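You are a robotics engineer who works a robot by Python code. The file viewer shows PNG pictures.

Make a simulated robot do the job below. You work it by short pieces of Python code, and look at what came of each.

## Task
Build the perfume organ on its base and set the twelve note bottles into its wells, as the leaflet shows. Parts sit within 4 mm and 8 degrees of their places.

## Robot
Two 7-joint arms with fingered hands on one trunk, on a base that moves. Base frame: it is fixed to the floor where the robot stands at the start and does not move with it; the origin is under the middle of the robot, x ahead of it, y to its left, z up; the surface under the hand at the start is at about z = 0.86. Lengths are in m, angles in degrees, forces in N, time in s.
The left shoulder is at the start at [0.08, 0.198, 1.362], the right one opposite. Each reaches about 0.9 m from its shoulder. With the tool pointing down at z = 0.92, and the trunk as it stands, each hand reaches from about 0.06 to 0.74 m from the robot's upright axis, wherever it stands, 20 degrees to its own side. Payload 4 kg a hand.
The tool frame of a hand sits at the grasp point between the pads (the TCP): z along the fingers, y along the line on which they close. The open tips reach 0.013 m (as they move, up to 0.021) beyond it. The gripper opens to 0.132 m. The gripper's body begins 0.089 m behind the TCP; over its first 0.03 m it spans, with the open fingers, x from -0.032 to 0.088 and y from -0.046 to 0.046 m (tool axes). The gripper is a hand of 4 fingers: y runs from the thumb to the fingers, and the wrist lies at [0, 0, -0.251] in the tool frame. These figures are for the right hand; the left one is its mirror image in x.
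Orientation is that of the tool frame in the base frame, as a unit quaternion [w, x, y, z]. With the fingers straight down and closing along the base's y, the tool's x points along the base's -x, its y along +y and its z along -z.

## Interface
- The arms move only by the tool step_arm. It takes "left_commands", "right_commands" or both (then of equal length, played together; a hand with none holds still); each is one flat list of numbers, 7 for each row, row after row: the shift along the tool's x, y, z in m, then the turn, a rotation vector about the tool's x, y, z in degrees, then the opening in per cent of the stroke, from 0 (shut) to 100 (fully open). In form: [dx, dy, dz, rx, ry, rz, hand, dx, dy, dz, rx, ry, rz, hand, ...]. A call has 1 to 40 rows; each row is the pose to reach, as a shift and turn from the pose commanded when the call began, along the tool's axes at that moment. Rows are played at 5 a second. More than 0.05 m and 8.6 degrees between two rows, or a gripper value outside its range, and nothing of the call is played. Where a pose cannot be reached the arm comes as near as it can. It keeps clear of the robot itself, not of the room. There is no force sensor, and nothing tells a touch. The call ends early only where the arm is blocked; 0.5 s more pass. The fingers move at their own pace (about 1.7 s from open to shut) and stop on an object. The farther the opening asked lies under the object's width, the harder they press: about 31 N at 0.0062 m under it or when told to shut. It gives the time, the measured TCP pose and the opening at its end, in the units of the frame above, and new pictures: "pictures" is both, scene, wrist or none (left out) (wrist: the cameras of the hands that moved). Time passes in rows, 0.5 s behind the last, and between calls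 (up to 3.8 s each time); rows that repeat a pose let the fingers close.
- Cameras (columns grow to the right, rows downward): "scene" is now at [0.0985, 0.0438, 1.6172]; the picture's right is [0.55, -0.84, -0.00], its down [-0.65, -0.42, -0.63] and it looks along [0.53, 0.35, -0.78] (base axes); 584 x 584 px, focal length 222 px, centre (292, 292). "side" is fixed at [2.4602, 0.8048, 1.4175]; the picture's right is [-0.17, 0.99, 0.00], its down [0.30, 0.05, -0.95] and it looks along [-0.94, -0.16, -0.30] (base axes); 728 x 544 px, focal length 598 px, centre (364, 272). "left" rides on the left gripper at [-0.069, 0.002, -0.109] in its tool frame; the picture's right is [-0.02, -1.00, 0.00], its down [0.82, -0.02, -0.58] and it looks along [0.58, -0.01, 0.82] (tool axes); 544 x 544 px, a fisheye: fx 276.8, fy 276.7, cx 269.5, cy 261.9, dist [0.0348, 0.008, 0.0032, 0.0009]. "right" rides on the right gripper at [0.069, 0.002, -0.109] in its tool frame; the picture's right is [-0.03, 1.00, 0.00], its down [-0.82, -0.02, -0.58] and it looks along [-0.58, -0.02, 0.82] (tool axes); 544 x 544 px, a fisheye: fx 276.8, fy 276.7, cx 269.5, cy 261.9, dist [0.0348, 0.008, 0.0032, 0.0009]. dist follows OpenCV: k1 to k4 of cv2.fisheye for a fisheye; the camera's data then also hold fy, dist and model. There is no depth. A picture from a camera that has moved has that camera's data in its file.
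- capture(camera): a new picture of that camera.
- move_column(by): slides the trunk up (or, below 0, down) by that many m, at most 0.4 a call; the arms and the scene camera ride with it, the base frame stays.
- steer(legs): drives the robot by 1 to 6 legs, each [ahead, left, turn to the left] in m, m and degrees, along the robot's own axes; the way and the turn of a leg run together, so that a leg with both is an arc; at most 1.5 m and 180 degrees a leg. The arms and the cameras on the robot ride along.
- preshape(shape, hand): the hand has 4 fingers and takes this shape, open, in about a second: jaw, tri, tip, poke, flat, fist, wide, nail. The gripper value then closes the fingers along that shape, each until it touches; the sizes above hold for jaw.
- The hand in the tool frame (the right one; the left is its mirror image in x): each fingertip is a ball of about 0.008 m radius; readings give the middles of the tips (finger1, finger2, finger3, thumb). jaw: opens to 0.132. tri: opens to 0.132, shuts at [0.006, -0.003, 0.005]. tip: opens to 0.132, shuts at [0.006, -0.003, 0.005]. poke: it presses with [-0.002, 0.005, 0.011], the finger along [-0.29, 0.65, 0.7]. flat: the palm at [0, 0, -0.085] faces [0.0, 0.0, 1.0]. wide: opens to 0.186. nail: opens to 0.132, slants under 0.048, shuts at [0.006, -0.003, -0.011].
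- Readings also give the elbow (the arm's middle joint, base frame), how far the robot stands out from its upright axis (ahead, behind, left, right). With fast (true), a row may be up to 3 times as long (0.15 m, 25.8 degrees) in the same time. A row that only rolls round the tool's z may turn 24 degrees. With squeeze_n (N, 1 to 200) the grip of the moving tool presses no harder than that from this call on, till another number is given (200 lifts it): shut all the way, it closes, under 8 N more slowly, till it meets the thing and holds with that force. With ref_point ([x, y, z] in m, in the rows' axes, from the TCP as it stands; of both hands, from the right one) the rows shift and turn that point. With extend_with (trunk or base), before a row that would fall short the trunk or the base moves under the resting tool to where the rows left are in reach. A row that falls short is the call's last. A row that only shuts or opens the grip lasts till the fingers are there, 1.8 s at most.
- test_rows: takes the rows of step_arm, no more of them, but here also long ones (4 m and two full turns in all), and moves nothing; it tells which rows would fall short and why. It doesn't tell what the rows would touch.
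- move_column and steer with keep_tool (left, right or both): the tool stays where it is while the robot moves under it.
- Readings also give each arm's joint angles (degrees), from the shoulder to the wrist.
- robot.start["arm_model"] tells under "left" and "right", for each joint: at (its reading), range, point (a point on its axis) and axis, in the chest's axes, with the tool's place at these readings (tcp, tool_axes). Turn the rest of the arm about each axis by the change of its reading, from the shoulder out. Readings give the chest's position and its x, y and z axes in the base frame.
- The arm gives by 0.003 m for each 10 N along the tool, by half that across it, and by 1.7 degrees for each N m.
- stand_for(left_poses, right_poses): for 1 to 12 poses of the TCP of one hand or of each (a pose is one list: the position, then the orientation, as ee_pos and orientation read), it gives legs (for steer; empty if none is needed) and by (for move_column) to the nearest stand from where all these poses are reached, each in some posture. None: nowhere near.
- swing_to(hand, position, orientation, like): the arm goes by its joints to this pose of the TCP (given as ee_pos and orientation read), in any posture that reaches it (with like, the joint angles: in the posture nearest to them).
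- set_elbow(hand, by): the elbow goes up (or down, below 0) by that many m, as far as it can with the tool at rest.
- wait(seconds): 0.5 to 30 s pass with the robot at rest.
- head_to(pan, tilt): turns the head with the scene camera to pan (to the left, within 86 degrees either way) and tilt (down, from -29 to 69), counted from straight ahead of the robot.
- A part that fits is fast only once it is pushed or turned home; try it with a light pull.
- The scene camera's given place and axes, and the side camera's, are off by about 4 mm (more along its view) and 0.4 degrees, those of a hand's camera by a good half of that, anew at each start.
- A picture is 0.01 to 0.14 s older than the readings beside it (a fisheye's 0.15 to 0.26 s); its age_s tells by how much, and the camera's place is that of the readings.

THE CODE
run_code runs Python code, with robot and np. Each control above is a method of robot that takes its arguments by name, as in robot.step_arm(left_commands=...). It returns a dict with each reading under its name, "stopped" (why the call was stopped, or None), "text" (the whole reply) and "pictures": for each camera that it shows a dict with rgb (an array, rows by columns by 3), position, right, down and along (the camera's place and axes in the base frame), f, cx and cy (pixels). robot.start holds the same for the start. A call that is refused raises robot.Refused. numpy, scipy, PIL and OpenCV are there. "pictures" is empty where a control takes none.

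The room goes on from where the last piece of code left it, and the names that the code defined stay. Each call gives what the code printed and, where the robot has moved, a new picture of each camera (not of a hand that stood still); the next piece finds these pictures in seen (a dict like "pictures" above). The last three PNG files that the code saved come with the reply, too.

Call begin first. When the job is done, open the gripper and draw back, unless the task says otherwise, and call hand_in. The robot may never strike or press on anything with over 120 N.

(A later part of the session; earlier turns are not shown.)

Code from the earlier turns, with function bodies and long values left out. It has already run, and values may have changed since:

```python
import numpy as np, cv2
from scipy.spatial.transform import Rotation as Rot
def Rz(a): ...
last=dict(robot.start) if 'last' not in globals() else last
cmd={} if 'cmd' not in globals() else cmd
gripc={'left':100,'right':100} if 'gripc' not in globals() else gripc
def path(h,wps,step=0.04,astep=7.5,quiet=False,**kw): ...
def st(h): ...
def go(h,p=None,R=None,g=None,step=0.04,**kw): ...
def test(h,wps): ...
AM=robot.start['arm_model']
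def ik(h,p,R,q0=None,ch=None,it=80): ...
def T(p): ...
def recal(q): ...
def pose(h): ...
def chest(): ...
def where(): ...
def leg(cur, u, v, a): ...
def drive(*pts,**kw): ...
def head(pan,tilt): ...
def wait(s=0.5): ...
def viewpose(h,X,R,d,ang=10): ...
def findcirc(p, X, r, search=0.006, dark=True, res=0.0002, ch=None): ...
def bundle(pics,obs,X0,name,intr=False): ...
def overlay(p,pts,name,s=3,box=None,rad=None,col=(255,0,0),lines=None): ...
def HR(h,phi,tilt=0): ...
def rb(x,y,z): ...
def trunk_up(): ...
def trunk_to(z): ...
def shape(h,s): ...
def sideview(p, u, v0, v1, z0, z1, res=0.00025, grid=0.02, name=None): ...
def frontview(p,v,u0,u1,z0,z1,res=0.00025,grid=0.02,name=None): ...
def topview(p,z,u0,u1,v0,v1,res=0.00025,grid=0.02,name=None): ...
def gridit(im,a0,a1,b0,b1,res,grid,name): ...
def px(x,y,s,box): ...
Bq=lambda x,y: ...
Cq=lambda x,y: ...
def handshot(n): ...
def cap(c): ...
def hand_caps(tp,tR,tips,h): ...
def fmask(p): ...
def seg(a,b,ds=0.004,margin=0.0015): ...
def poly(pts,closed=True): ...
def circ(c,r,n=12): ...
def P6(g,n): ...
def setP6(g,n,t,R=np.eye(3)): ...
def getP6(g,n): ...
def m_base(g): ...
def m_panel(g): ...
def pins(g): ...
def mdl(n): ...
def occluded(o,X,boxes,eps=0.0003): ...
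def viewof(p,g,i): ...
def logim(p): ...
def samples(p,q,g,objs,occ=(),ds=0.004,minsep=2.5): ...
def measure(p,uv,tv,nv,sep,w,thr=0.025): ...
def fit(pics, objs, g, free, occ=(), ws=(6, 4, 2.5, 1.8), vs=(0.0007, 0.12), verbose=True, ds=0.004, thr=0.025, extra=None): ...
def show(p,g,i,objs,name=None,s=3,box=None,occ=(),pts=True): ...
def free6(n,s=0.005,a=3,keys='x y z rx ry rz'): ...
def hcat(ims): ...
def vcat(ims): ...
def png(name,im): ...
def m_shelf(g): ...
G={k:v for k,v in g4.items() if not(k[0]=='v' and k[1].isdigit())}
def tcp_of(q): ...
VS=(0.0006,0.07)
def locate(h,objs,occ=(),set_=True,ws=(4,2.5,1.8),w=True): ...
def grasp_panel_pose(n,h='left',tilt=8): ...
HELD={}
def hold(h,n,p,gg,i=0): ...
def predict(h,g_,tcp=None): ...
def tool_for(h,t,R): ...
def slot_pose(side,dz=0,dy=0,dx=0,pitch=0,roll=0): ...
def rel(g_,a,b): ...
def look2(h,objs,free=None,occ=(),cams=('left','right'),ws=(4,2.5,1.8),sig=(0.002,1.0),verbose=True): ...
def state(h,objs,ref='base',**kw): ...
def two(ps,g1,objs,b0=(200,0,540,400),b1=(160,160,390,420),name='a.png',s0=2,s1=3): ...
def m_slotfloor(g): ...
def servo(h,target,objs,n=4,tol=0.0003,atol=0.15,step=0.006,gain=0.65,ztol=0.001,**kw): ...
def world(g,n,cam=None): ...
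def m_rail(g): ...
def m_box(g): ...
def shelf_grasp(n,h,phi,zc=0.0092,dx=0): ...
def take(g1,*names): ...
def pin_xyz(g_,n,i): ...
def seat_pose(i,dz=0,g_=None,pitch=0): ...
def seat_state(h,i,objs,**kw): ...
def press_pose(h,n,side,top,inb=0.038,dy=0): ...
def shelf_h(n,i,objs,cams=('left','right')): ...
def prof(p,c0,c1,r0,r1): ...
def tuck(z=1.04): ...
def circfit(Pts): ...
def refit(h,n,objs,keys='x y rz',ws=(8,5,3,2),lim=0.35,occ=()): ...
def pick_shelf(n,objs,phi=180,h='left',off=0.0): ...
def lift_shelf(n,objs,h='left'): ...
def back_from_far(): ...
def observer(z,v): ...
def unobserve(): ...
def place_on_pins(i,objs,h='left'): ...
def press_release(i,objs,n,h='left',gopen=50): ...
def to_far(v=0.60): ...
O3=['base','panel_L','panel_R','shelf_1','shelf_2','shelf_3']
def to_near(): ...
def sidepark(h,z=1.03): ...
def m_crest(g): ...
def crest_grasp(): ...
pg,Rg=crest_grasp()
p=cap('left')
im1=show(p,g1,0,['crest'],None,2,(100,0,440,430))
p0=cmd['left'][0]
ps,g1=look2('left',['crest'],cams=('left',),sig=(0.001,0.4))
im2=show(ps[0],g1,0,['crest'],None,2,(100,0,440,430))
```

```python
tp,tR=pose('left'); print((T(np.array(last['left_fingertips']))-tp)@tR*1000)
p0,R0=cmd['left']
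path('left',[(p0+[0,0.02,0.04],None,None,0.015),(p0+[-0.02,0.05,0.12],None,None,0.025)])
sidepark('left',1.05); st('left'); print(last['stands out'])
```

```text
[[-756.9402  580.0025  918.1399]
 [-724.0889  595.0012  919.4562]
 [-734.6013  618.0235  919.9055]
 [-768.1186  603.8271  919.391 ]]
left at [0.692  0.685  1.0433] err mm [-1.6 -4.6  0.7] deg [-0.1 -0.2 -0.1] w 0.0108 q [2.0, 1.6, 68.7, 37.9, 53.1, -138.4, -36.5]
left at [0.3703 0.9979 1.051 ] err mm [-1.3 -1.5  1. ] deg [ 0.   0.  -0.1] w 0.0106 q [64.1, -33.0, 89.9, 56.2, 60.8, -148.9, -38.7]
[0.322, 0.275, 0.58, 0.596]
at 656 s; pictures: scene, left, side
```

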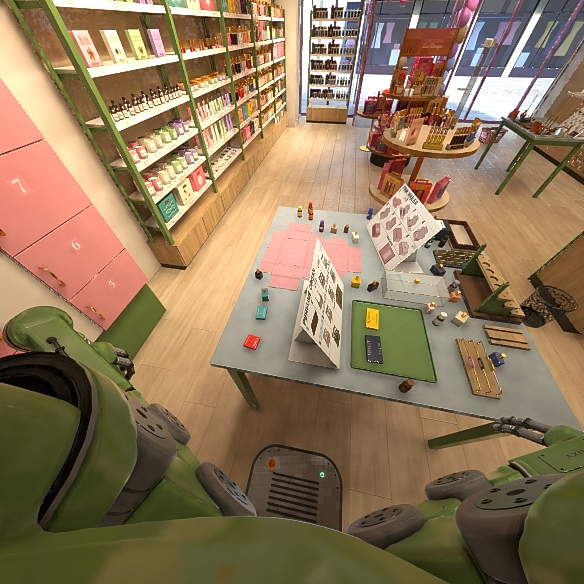

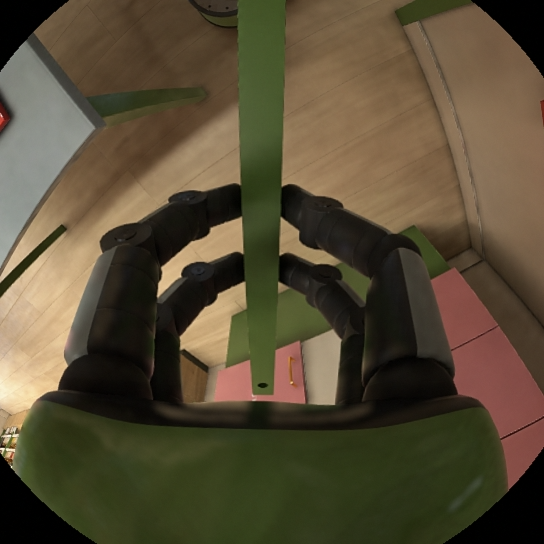

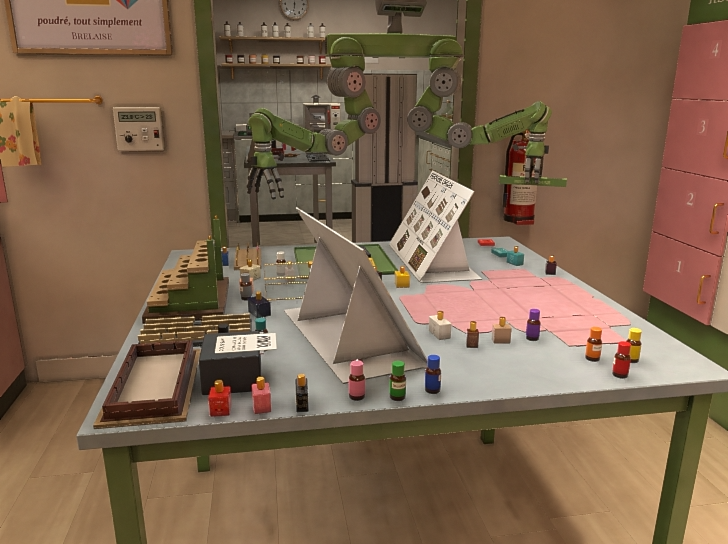

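```python
print(np.array(last['left_fingertips'])*1000)
ps=cap('side'); g1=dict(G); predict('left',g1,pose('left'))
im=show(ps,g1,0,['crest'],None,10,(485,150,580,200)); im2=cv2.resize(ps['rgb'][150:200,485:580],None,fx=10,fy=10,interpolation=cv2.INTER_CUBIC)
png('a.png',vcat([im,im2]))
```

```text
[[-18.2  14.1   5.4]
 [ 17.9  13.1   4.1]
 [ 17.2 -12.2   3.7]
 [-19.2 -12.2   4.2]]
at 656 s; pictures: a.png
```

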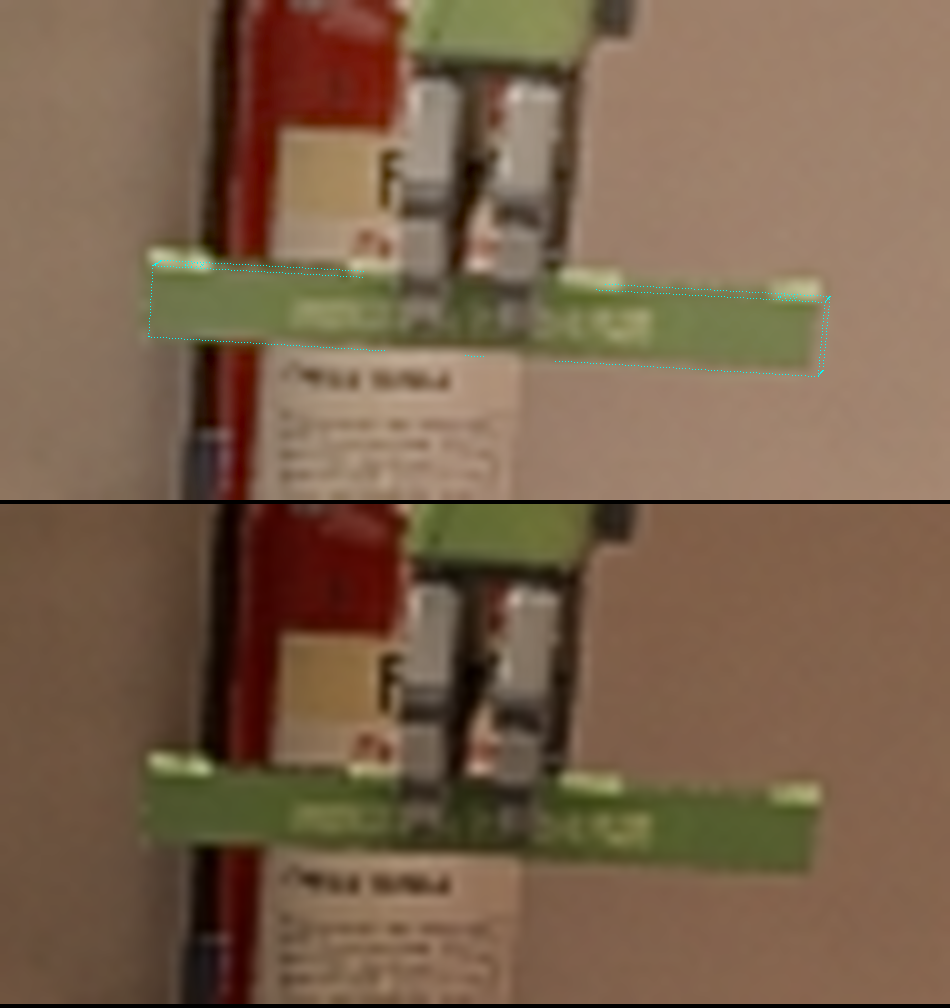

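```python
drive((0.135,0.1,0),(0.14,-0.25,0))
a=where()[2]
path('left',[(rb(0.38,0.40,1.07),HR('left',a+60,0)),(rb(0.46,0.24,1.08),HR('left',a+75,0))])
path('right',[(rb(0.38,-0.40,1.04),HR('right',a-30,0)),(rb(0.44,-0.22,1.04),HR('right',a-10,0))])
trunk_up(); print(last['stands out'], pose('left')[0], pose('right')[0])
```

```text
robot [0.143 0.103 0.5  ] out [0.322, 0.275, 0.582, 0.594]
robot [ 0.136 -0.246 -0.8  ] out [0.322, 0.275, 0.582, 0.594]
left at [ 0.5988 -0.019   1.0812] err mm [-0.4 -6.1  1.2] deg [ 0.1  0.1 -0.1] w 0.0106 q [5.3, -28.4, 96.2, 47.9, 66.8, -155.8, 46.1]
right at [ 0.5725 -0.4724  1.0402] err mm [-0.3  0.5  0.2] deg [-0.4  0.1 -0. ] w 0.1316 q [3.7, -31.4, 82.1, 65.6, 111.7, 157.1, 28.6]
[0.52, 0.275, 0.289, 0.308] [ 0.5988 -0.0188  1.0983] [ 0.5729 -0.4731  1.0568]
at 668 s; pictures: scene, right, left, side
```

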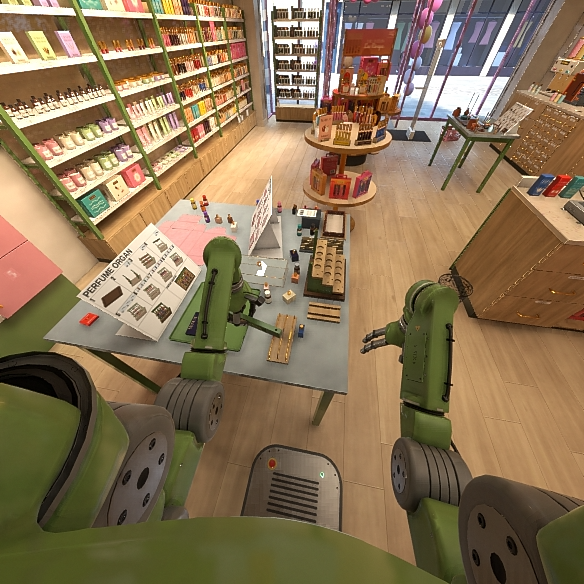

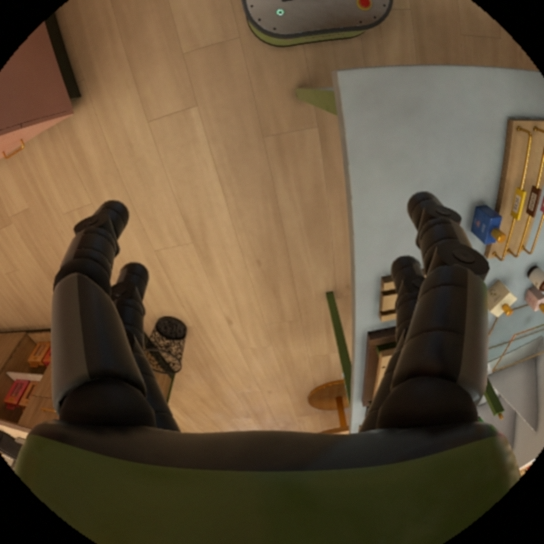

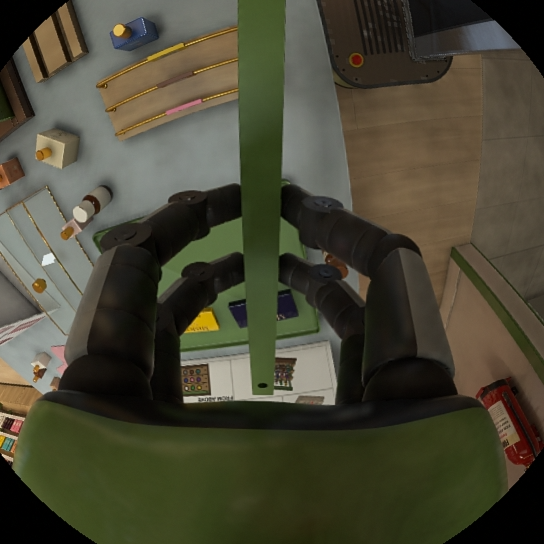

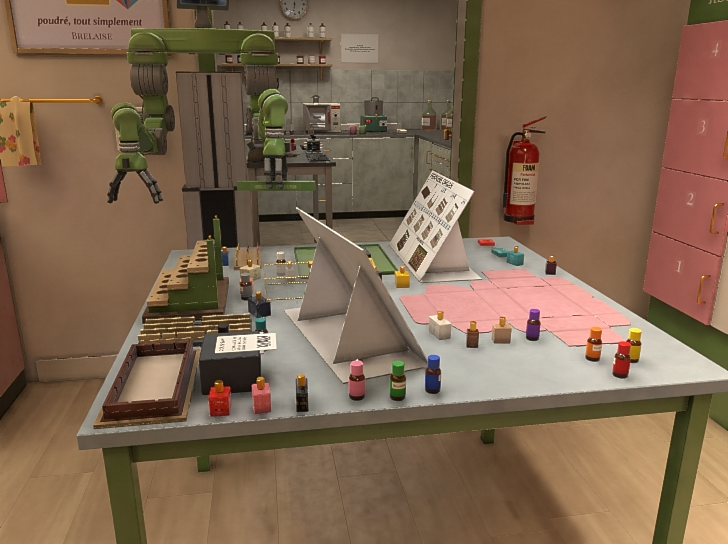

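```python
drive((0.22,-0.80,0),(0.90,-0.88,0),(0.99,-0.87,90))
print(AM['left']['range'], last['trunk travel left (down, up)'], chest()[0])
def chest_at(u,v,a,z=None):
    c,C=chest(); w=where(); d=Rz(-w[2])@(c-[w[0],w[1],0]); c2=Rz(a)@d+[u,v,0]
    if z is not None: c2[2]=z
    return c2,Rz(a-w[2])@C
t,R=seat_pose(3); R=R@Rz(180) if False else R
print(t, HELD['left'])
for u in (0.95,1.0,1.05,1.1,1.15):
  for v in (-0.87,-0.83,-0.80,-0.76):
    out=[]
    for dz in (0.0,0.05):
        q,e=ik('left',t+[0,0,0.022+dz],HR('left',180),ch=chest_at(u,v,90)); out.append((q.round(0),round(e*1000,1)))
    print(u,v,out)
```

```text
robot [ 0.226 -0.785  0.9  ] out [0.52, 0.275, 0.292, 0.306]
robot [ 0.914 -0.882  0.4  ] out [0.519, 0.275, 0.29, 0.308]
robot [ 0.989 -0.868 91.4  ] out [0.521, 0.275, 0.29, 0.308]
[[-107.0, 107.0], [-66.0, 124.0], [-26.0, 95.0], [2.0, 147.0], [-164.0, 164.0], [-164.0, 164.0], [-172.0, 172.0]] [-0.835, 0.005] [ 0.9867 -0.8656  1.4263]
[ 1.0416 -0.1985  1.055 ] ('crest', array([-0.0001,  0.0001,  0.0222]), array([[-1.    ,  0.0067, -0.0073],
       [ 0.0066,  1.    ,  0.0048],
       [ 0.0073,  0.0047, -1.    ]]))
0.95 -0.87 [(array([ -26.,   86.,  -15.,   15.,   31., -102.,   57.]), np.float64(21.7)), (array([ -26.,   76.,   -5.,   28.,   41., -122.,   67.]), np.float64(13.6))]
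0.95 -0.83 [(array([ -28.,   60.,   20.,   15.,   38., -115.,   66.]), np.float64(0.0)), (array([ -28.,   60.,   25.,   14.,   43., -123.,   70.]), np.float64(0.0))]
0.95 -0.8 [(array([ -29.,   45.,   37.,   17.,   42., -122.,   71.]), np.float64(0.0)), (array([ -29.,   47.,   41.,   15.,   47., -130.,   76.]), np.float64(0.0))]
0.95 -0.76 [(array([ -31.,   31.,   53.,   19.,   46., -128.,   77.]), np.float64(0.0)), (array([ -31.,   33.,   56.,   18.,   52., -137.,   83.]), np.float64(0.0))]
1.0 -0.87 [(array([ -22.,   76.,   -3.,   15.,   34., -107.,   56.]), np.float64(0.1)), (array([ -22.,   72.,    9.,   14.,   39., -117.,   61.]), np.float64(0.1))]
1.0 -0.83 [(array([ -23.,   47.,   34.,   17.,   42., -122.,   65.]), np.float64(0.0)), (array([ -23.,   49.,   38.,   15.,   47., -129.,   70.]), np.float64(0.0))]
1.0 -0.8 [(array([ -25.,   35.,   47.,   20.,   45., -127.,   70.]), np.float64(0.0)), (array([ -25.,   38.,   52.,   17.,   50., -135.,   75.]), np.float64(0.0))]
1.0 -0.76 [(array([ -26.,   22.,   61.,   22.,   49., -132.,   75.]), np.float64(0.0)), (array([ -26.,   25.,   65.,   19.,   55., -141.,   81.]), np.float64(0.1))]
1.05 -0.87 [(array([ -18.,   58.,   20.,   16.,   39., -116.,   57.]), np.float64(0.0)), (array([ -18.,   59.,   25.,   15.,   44., -125.,   61.]), np.float64(0.0))]
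1.05 -0.83 [(array([ -19.,   39.,   42.,   20.,   45., -126.,   64.]), np.float64(0.0)), (array([ -19.,   41.,   47.,   17.,   49., -133.,   68.]), np.float64(0.0))]
1.05 -0.8 [(array([ -20.,   28.,   54.,   22.,   48., -131.,   68.]), np.float64(0.0)), (array([ -20.,   31.,   59.,   18.,   53., -138.,   73.]), np.float64(0.1))]
1.05 -0.76 [(array([ -21.,   15.,   67.,   25.,   51., -136.,   72.]), np.float64(0.0)), (array([ -21.,   18.,   72.,   21.,   57., -144.,   78.]), np.float64(0.0))]
1.1 -0.87 [(array([ -13.,   50.,   29.,   19.,   42., -121.,   55.]), np.float64(0.0)), (array([ -13.,   52.,   34.,   17.,   46., -129.,   60.]), np.float64(0.0))]
1.1 -0.83 [(array([ -14.,   33.,   47.,   23.,   47., -130.,   61.]), np.float64(0.0)), (array([ -14.,   36.,   53.,   19.,   52., -137.,   66.]), np.float64(0.0))]
1.1 -0.8 [(array([ -15.,   23.,   58.,   25.,   50., -134.,   65.]), np.float64(0.0)), (array([ -15.,   26.,   64.,   19.,   55., -141.,   70.]), np.float64(0.0))]
1.1 -0.76 [(array([ -16.,   10.,   70.,   28.,   53., -138.,   69.]), np.float64(0.0)), (array([ -16.,   13.,   77.,   22.,   58., -146.,   75.]), np.float64(0.1))]
1.15 -0.87 [(array([  -9.,   46.,   33.,   21.,   43., -124.,   52.]), np.float64(0.2)), (array([  -9.,   48.,   38.,   19.,   48., -132.,   57.]), np.float64(0.0))]
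1.15 -0.83 [(array([  -9.,   30.,   50.,   25.,   48., -132.,   58.]), np.float64(0.1)), (array([  -9.,   32.,   56.,   20.,   53., -139.,   63.]), np.float64(0.1))]
1.15 -0.8 [(array([ -10.,   19.,   61.,   27.,   51., -136.,   61.]), np.float64(0.0)), (array([ -10.,   22.,   67.,   21.,   56., -143.,   66.]), np.float64(0.0))]
1.15 -0.76 [(array([ -11.,    6.,   73.,   30.,   54., -140.,   65.]), np.float64(0.0)), (array([ -11.,    9.,   80.,   23.,   60., -148.,   70.]), np.float64(0.0))]
at 680 s; pictures: scene, right, left, side
```

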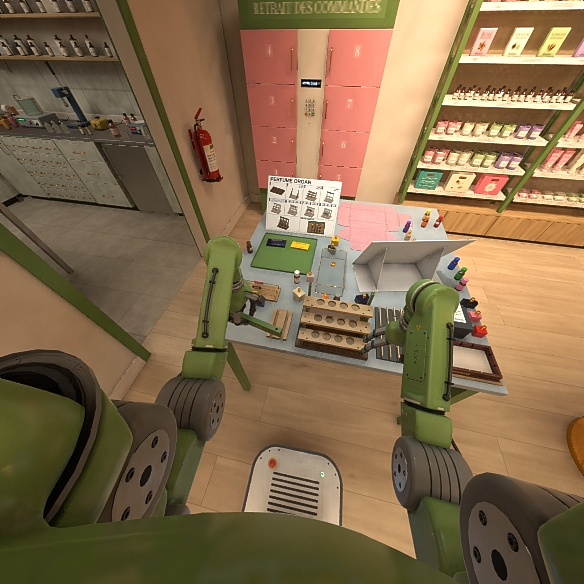

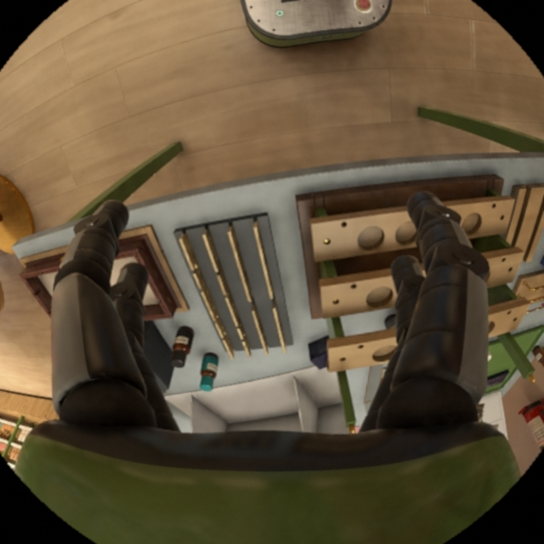

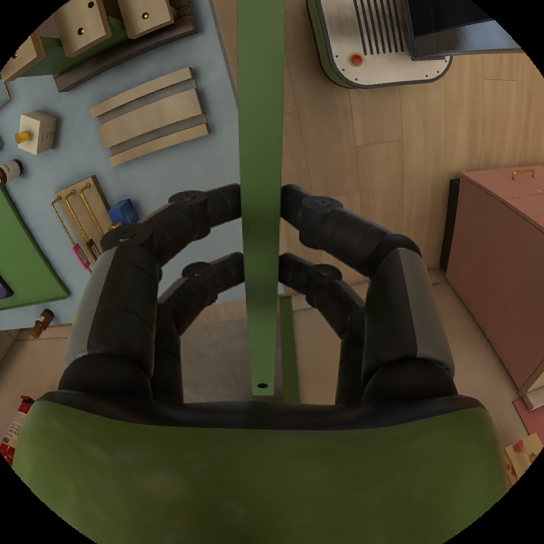

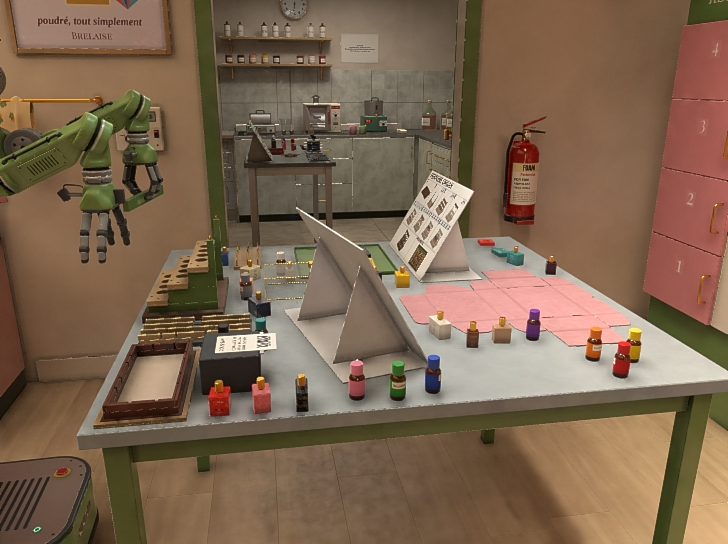

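```python
drive((1.05,-0.80,90))
O4=O3+['crest']
t,R=seat_pose(3,0.045); pt,Rt=tool_for('left',t+[0,-0.02,0],R)
print(pt)
test('left',[(pt+[-0.1,-0.08,0],Rt),(pt,Rt),(pt+[0,0.02,-0.045],Rt)])
Ro=HR('right',160,28); po=np.array([1.245,-0.245,1.075])
test('right',[([1.33,-0.33,1.09],HR('right',120,10)),(po+[0.04,-0.01,0.02],Ro),(po,Ro)])
```

```text
robot [ 1.046 -0.799 89.9  ] out [0.525, 0.275, 0.285, 0.311]
[ 1.0413 -0.2187  1.1222]
every row is in reach
left fingertips at the last pose, as now bent (base frame): [[1.058, 0.183, 1.075], [1.024, 0.172, 1.075], [1.032, 0.148, 1.075], [1.067, 0.16, 1.075]]
every row is in reach
right fingertips at the last pose, as now bent (base frame): [[1.265, 0.117, 1.064], [1.233, 0.118, 1.081], [1.234, 0.265, 1.082], [1.266, 0.265, 1.066]]
at 682 s; pictures: scene, right, left, side
```

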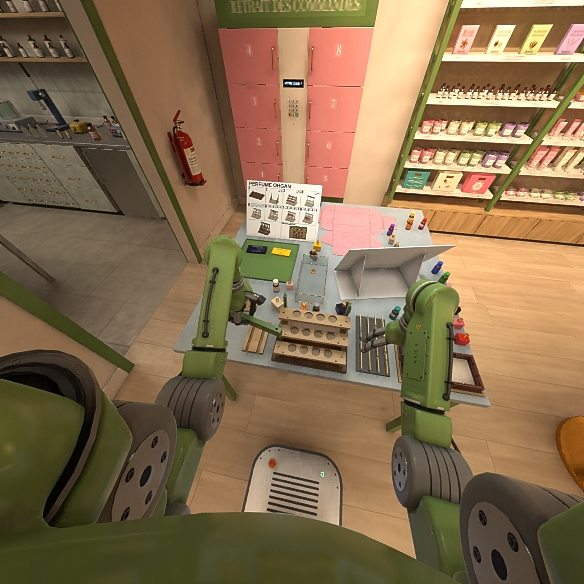

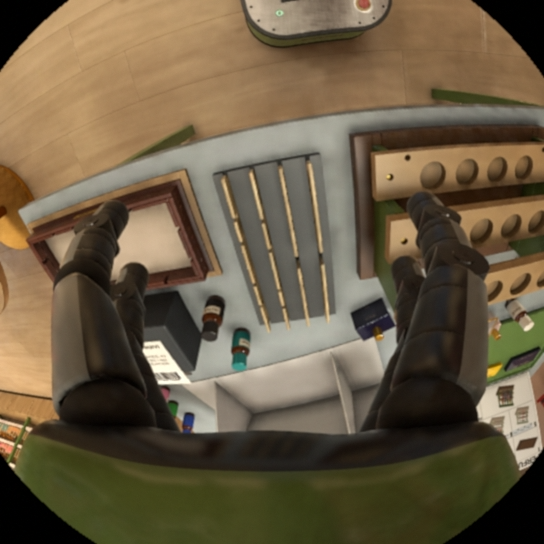

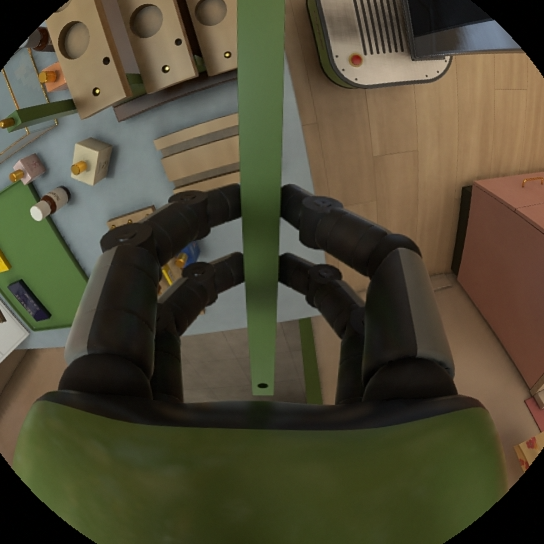

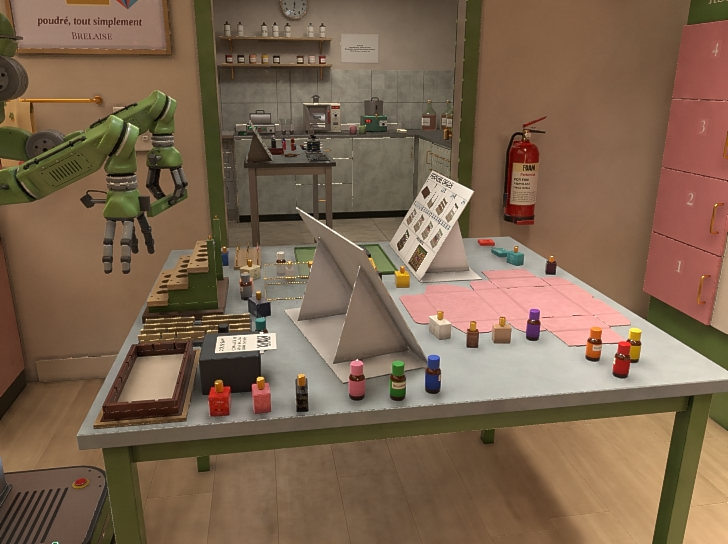

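```python
path('left',[(cmd['left'][0]+[0,0,0.025],None),(pt+[-0.1,-0.08,0.005],Rt),(pt,Rt)],step=0.03)
path('right',[([1.33,-0.33,1.09],HR('right',120,10)),(po+[0.04,-0.01,0.02],Ro),(po,Ro)],step=0.03)
ps,g1=look2('left',O4,ws=(6,4,2.5,1.8))
two(ps,g1,O4,(60,0,480,420),(120,140,420,430),s0=2,s1=3)
```

```text
STOPPED left None ['left hand out of reach, approached as far as the arm can: row 1 (row 1: joint 3, 6 at its end (1 is at the shoulder); short by 0.015 m and 0.0 degrees)']
left at [ 0.8193 -0.3394  1.107 ] err mm [-222.  -120.7  -15.2] deg [ -0.3   0.5 -14.4] w 0.011 q [5.0, -26.9, 96.3, 48.3, 72.8, -162.5, 52.5]
Traceback (most recent call last):
  File "code93", line 1, in <module>
    path('left',[(cmd['left'][0]+[0,0,0.025],None),(pt+[-0.1,-0.08,0.005],Rt),(pt,Rt)],step=0.03)
    ~~~~^^^^^^^^^^^^^^^^^^^^^^^^^^^^^^^^^^^^^^^^^^^^^^^^^^^^^^^^^^^^^^^^^^^^^^^^^^^^^^^^^^^^^^^^^
RuntimeError: stopped
at 683 s; pictures: scene, right, left, side
```

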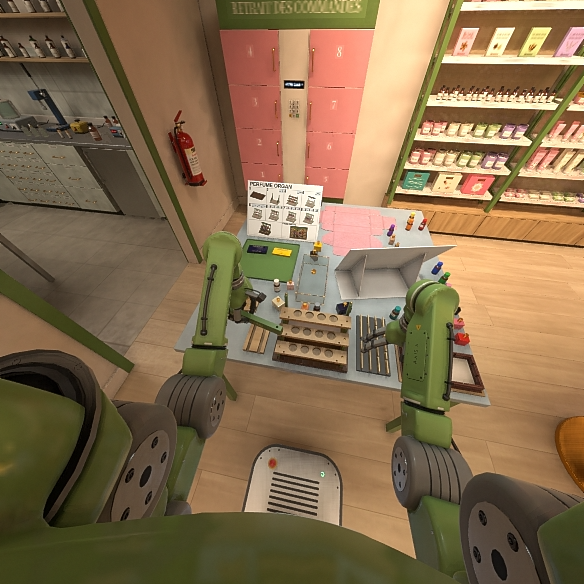

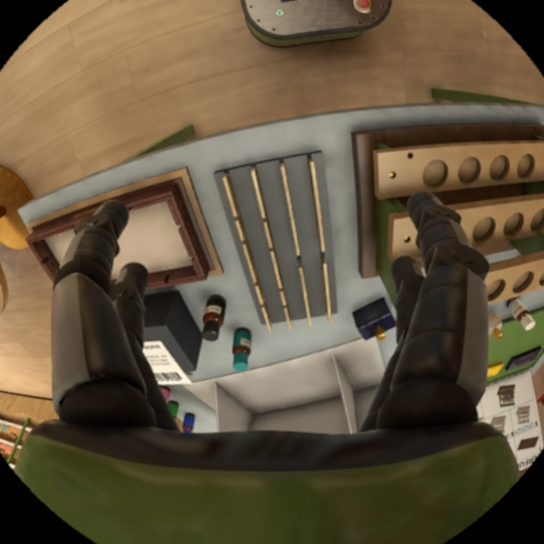

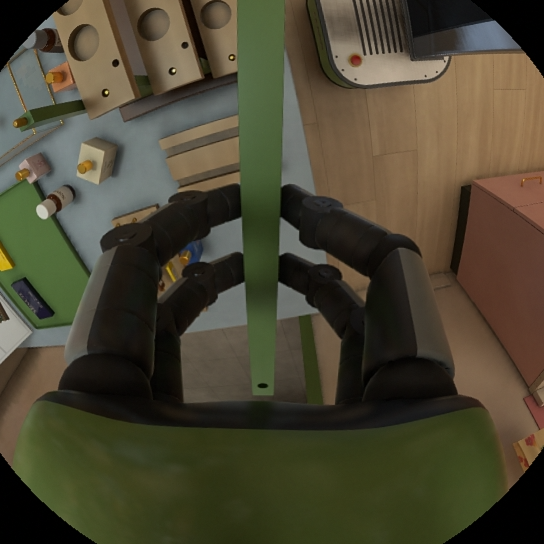

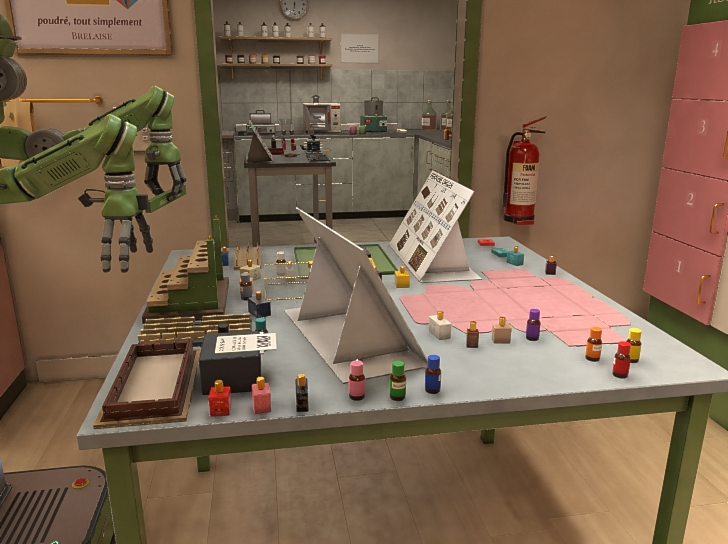

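```python
path('left',[(pt+[-0.1,-0.08,0],Rt),(pt,Rt)],step=0.03)
path('right',[([1.33,-0.33,1.09],HR('right',120,10)),(po+[0.04,-0.01,0.02],Ro),(po,Ro)],step=0.03)
ps,g1=look2('left',O4,ws=(6,4,2.5,1.8))
two(ps,g1,O4,(60,0,480,420),(120,140,420,430),s0=2,s1=3)
```

```text
left at [ 1.0413 -0.2181  1.1262] err mm [-0.   0.6  4. ] deg [-0.2  0.1 -0.2] w 0.011 q [-20.5, 22.7, 67.0, 20.4, 55.5, -141.6, 74.6]
right at [ 1.2405 -0.2458  1.0799] err mm [-4.5 -0.8  4.9] deg [-0.   0.   0.3] w 0.1316 q [13.6, -5.9, 70.9, 47.8, 157.8, 136.6, -35.3]
n [379, 638] med|r| [0.22, 0.32]
crest.x 1043.1(0.9)  crest.y -217.1(0.4)  crest.z 1104.1(0.4)  crest.rx 0.42(0.83)  crest.ry 0.92(0.21)  crest.rz -0.84(0.07)
at 690 s; pictures: scene, right, left, side, a.png
```

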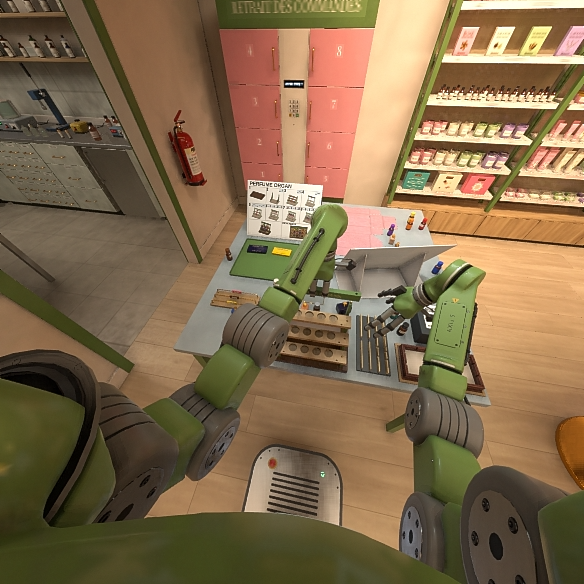

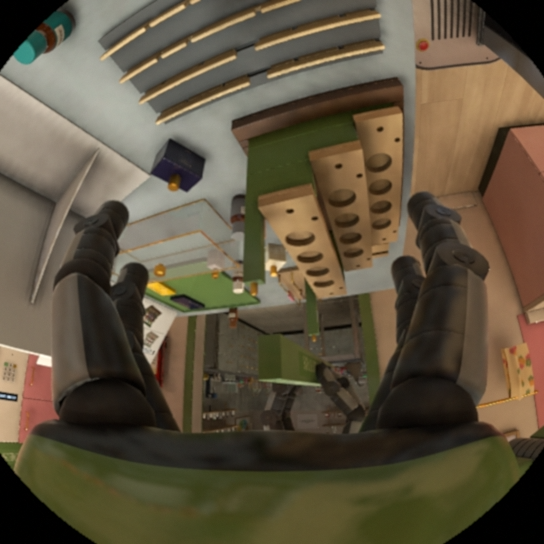

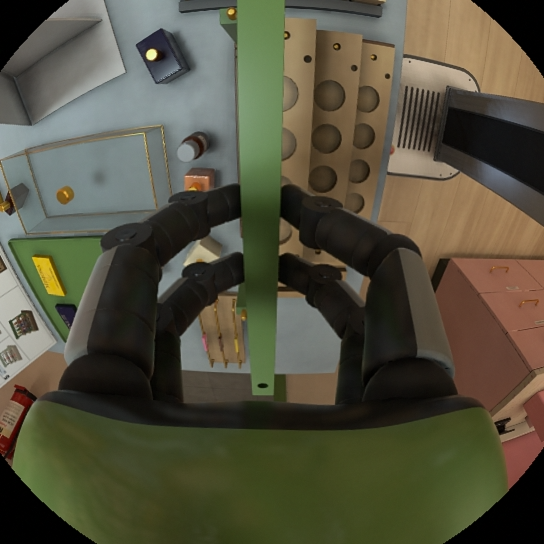

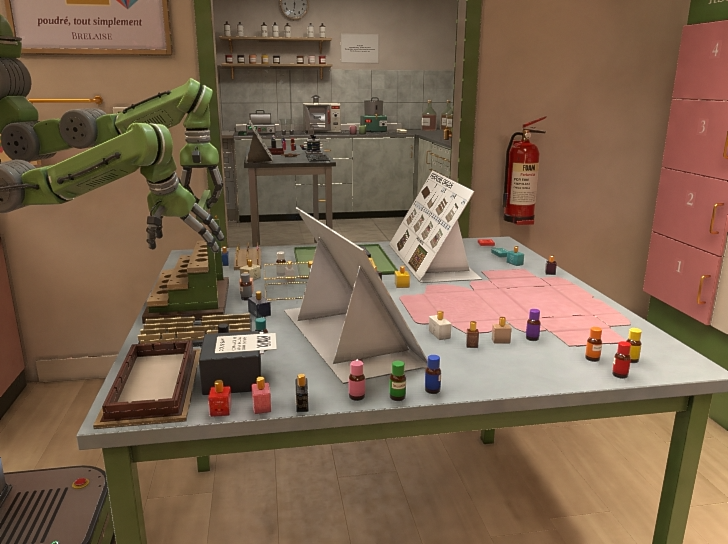

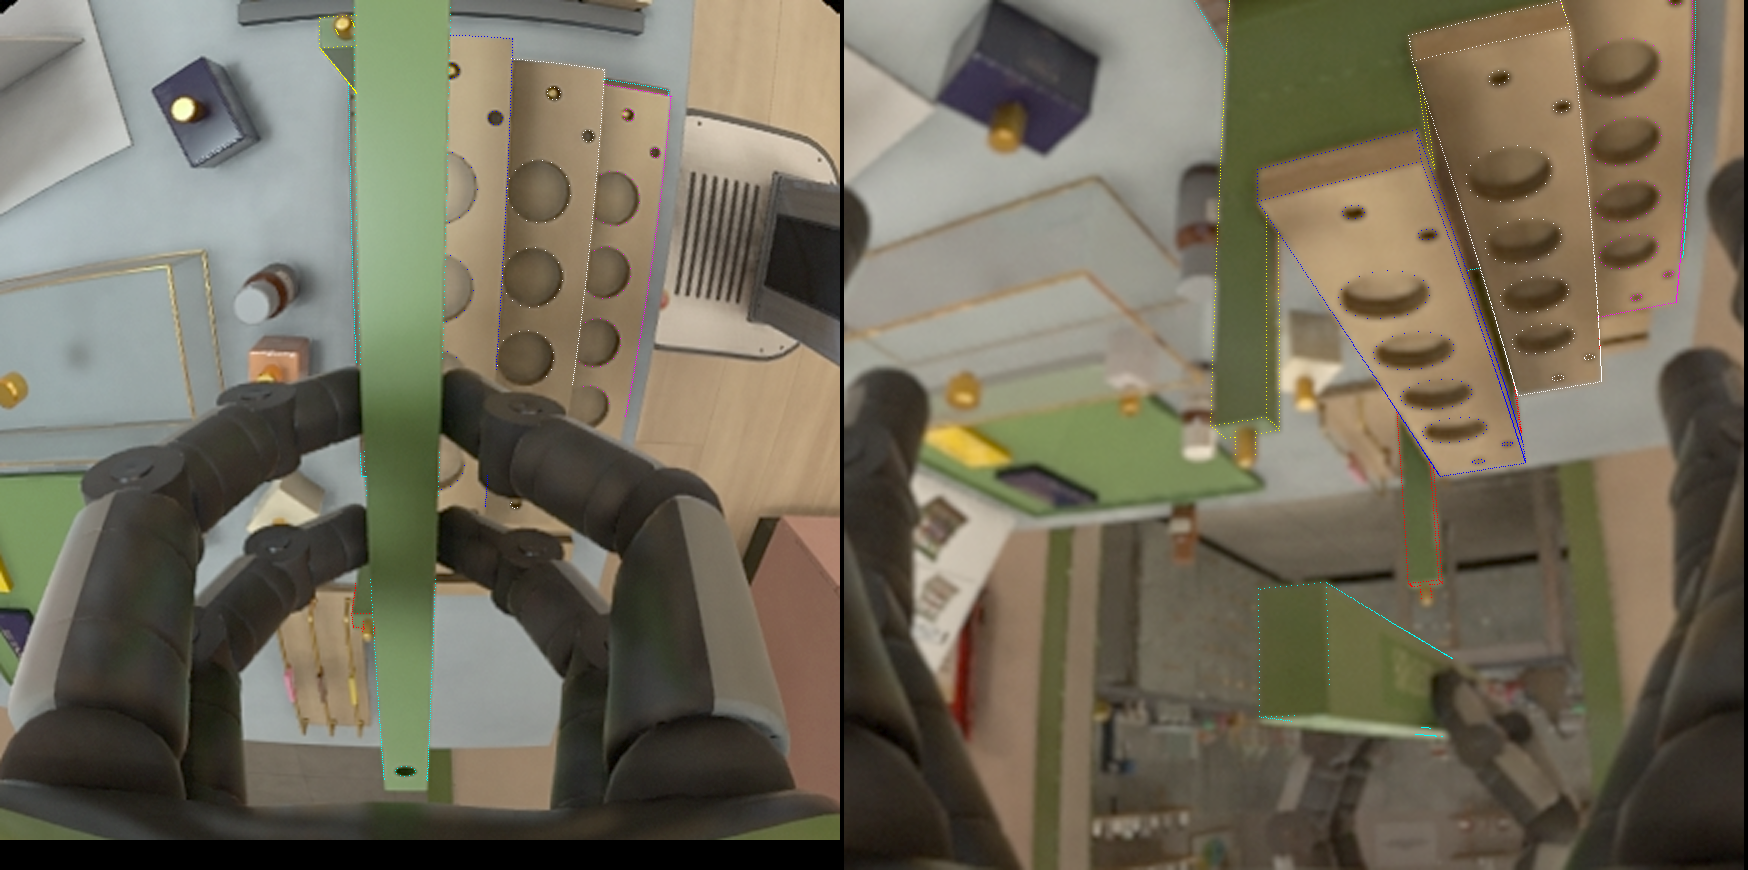

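```python
CV=[(ps,g1)]
Ro=HR('right',130,28); po=np.array([1.22,-0.295,1.065])
r=test('right',[(po+[0.02,0,0.01],Ro),(po,Ro)])
if 'every row' in r['text']:
    path('right',[(po+[0.02,0,0.01],Ro),(po,Ro)],step=0.02)
    t,R=seat_pose(3,0.022)
    hold('left','crest',ps[0],g1)
    go('left',*tool_for('left',t+[0,-0.022,0],R),step=0.008)
    ps,g1=look2('left',O4,ws=(6,4,2.5,1.8),free={**free6('panel_L',0.0005,0.3,'x y ry rx'),**free6('panel_R',0.0005,0.3,'x y ry rx'),'cH':0.001,'cD':0.0005,'pp4':0.001,'pz4':0.001}); CV.append((ps,g1))
    two(ps,g1,O4,(150,0,400,420),(160,200,420,430),s0=2,s1=4)
```

```text
every row is in reach
right fingertips at the last pose, as now bent (base frame): [[1.22, 0.065, 1.054], [1.193, 0.082, 1.071], [1.267, 0.209, 1.072], [1.295, 0.193, 1.055]]
right at [ 1.2159 -0.2987  1.0681] err mm [-4.1 -3.7  3.1] deg [0.1 0.1 0. ] w 0.1316 q [7.8, -31.4, 71.3, 78.9, 158.7, 121.9, 6.8]
in hand [-0.0005  0.0002  0.0224] [179.9902  -1.1915 179.4623]
left at [ 1.0409 -0.2216  1.1012] err mm [ 0.2 -0.8  1.8] deg [-0.1 -0.1 -0. ] w 0.0104 q [-20.0, 20.6, 65.1, 22.8, 53.9, -138.2, 71.8]
n [415, 881] med|r| [0.2, 0.3]
crest.x 1042.4(0.4)  crest.y -218.7(0.5)  crest.z 1079.5(0.2)  crest.rx -0.12(0.90)  crest.ry 0.15(0.13)  crest.rz -0.97(0.07)  panel_L.x 923.7(0.5)  panel_L.y -271.9(0.4)  panel_L.ry 0.50(0.21)  panel_L.rx 0.04(0.16)  panel_R.x 1154.3(0.3)  panel_R.y -275.5(0.3)  panel_R.ry 0.29(0.12)  panel_R.rx -0.12(0.13)  cH 29.0(0.4)  cD 15.8(0.1)  pp4 75.2(0.3)  pz4 189.7(0.4)
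at 693 s; pictures: scene, right, left, side, a.png
```

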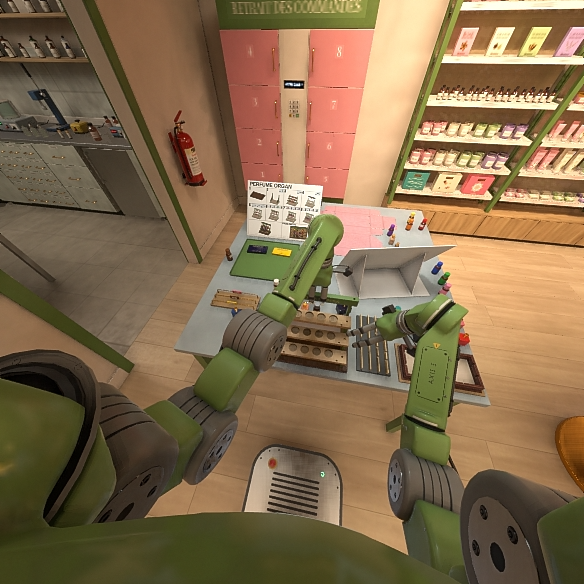

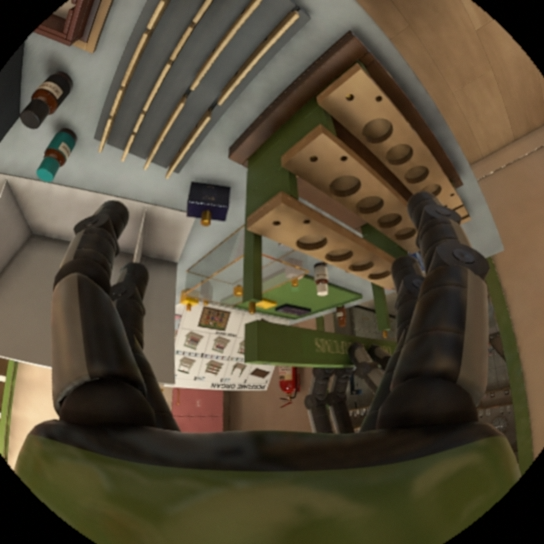

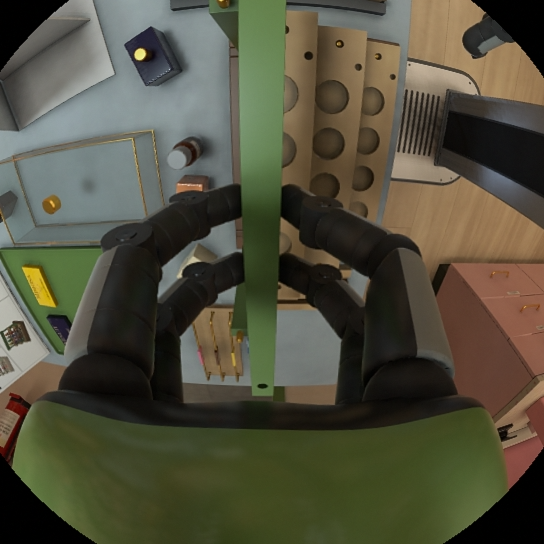

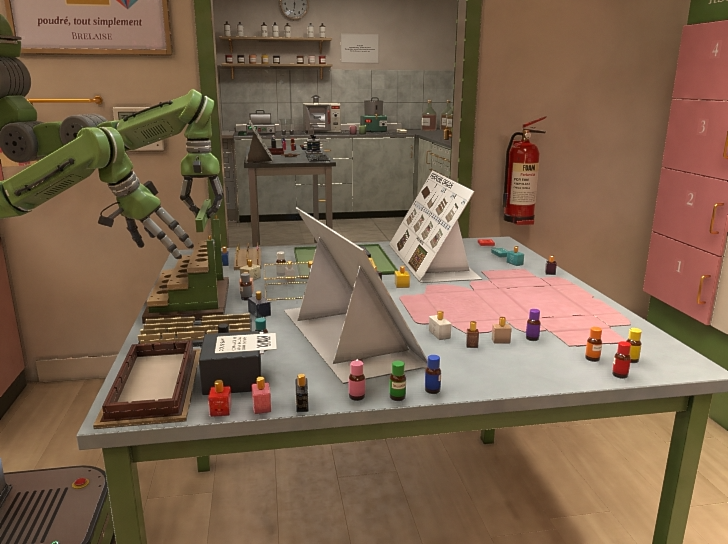

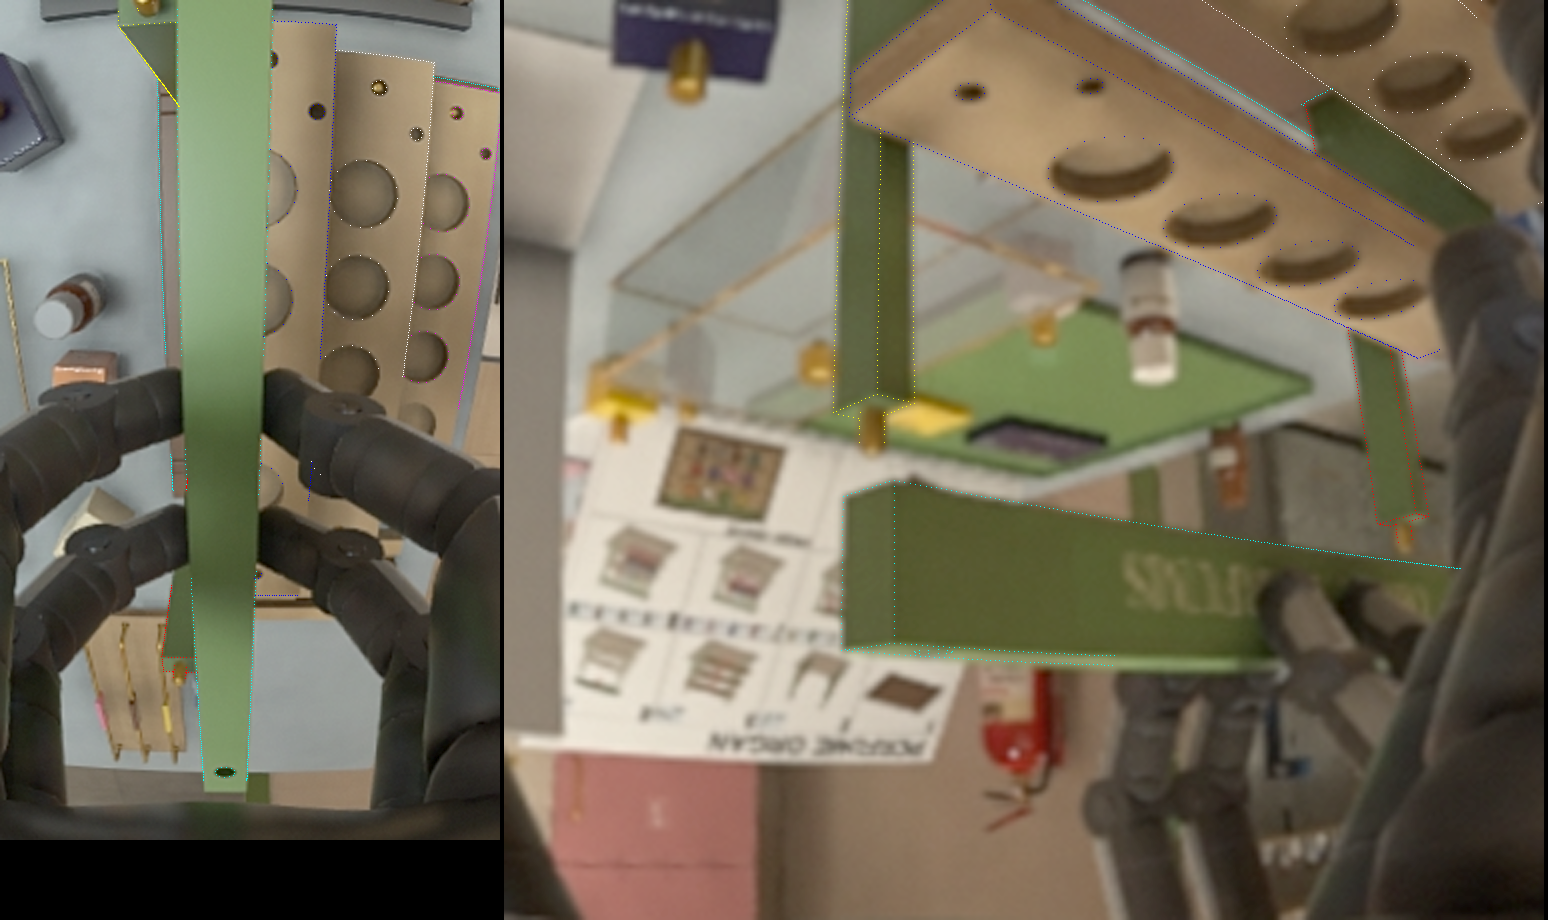

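```python
gj=dict(G); pics=[];OBs=[];fr={}
for k,(ps_,g_) in enumerate(CV):
    n='crest_%s'%'abc'[k]; setP6(gj,n,*P6(g_,'crest')); fr.update(free6(n,0.002,1.0)); pics+=ps_; OBs+=[O3+[n]]*2
fr.update({**free6('panel_L',0.0005,0.3,'x y ry rx'),**free6('panel_R',0.0005,0.3,'x y ry rx'),'cH':0.001,'cD':0.0005,'pp4':0.001,'pz4':0.001})
gj=fit(pics,OBs,gj,fr,vs=VS,ws=(3,2,1.5,1.5))
for g_ in (G,g1,gj): print(pin_xyz(g_,'panel_L',3),pin_xyz(g_,'panel_R',3),np.linalg.norm(pin_xyz(g_,'panel_L',3)-pin_xyz(g_,'panel_R',3)))
take(gj,'panel_L','panel_R')
for k in ('cH','cD','pp4','pz4'): G[k]=gj[k]
hold('left','crest',ps[0],g1)
t,R=seat_pose(3,0.017)
servo('left',(t+[0,-0.005,0],R),O4,n=2,step=0.008)
t,R=seat_pose(3,0.014)
ps,g1=servo('left',(t,R),O4,n=9,tol=0.00035,atol=0.12,step=0.003,gain=0.55)
two(ps,g1,O4,(150,0,400,420),(160,200,420,430),s0=2,s1=4)
```

```text
n [387, 633, 411, 881] med|r| [0.22, 0.28, 0.21, 0.3]
crest_a.x 1043.3(1.0)  crest_a.y -217.2(0.5)  crest_a.z 1104.2(0.5)  crest_a.rx 0.52(0.83)  crest_a.ry 0.93(0.22)  crest_a.rz -0.83(0.07)  crest_b.x 1042.4(0.4)  crest_b.y -218.7(0.5)  crest_b.z 1079.5(0.2)  crest_b.rx -0.07(0.90)  crest_b.ry 0.14(0.13)  crest_b.rz -0.99(0.07)  panel_L.x 923.7(0.4)  panel_L.y -271.9(0.4)  panel_L.ry 0.48(0.19)  panel_L.rx 0.04(0.15)  panel_R.x 1154.3(0.3)  panel_R.y -275.6(0.3)  panel_R.ry 0.26(0.11)  panel_R.rx -0.13(0.11)  cH 29.1(0.4)  cD 15.9(0.1)  pp4 75.2(0.2)  pz4 189.7(0.3)
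[ 0.9266 -0.197   1.0553] [ 1.1566 -0.2001  1.0548] 0.2300048898091176
[ 0.9263 -0.1968  1.0555] [ 1.1567 -0.1999  1.055 ] 0.2304443333594411
[ 0.9262 -0.1969  1.0554] [ 1.1565 -0.2     1.055 ] 0.2303212616015491
in hand [-0.0012  0.      0.022 ] [179.9623  -1.3356 179.6241]
 servo err mm [  1.02 -15.31   7.28] deg [-0.17  0.14 -0.2 ] med [0.21, 0.32] inhand [-1.2 -0.  22. ]
 servo err mm [-0.1  -0.4   0.33] deg [ 0.28  0.21 -0.11] med [0.23, 0.32] inhand [-1.   0.1 22. ]
 servo err mm [-0.14 -5.34  3.25] deg [ 0.27  0.17 -0.09] med [0.24, 0.29] inhand [-0.9  0.1 22.1]
 servo err mm [-0.08  0.06 -0.41] deg [ 0.37  0.22 -0.11] med [0.21, 0.31] inhand [-0.9  0.2 22. ]
 servo err mm [ 0.14  0.24 -0.68] deg [ 0.17 -0.14  0.23] med [0.2, 0.29] inhand [-0.9  0.3 22. ]
 servo err mm [-0.01  0.57  0.28] deg [ 0.32 -0.18  0.05] med [0.19, 0.29] inhand [-0.9  0.5 21.9]
 servo err mm [-0.09 -0.01 -0.83] deg [ 0.29 -0.12 -0.01] med [0.21, 0.31] inhand [-0.5  0.5 22.2]
at 700 s; pictures: scene, left, side, a.png
```

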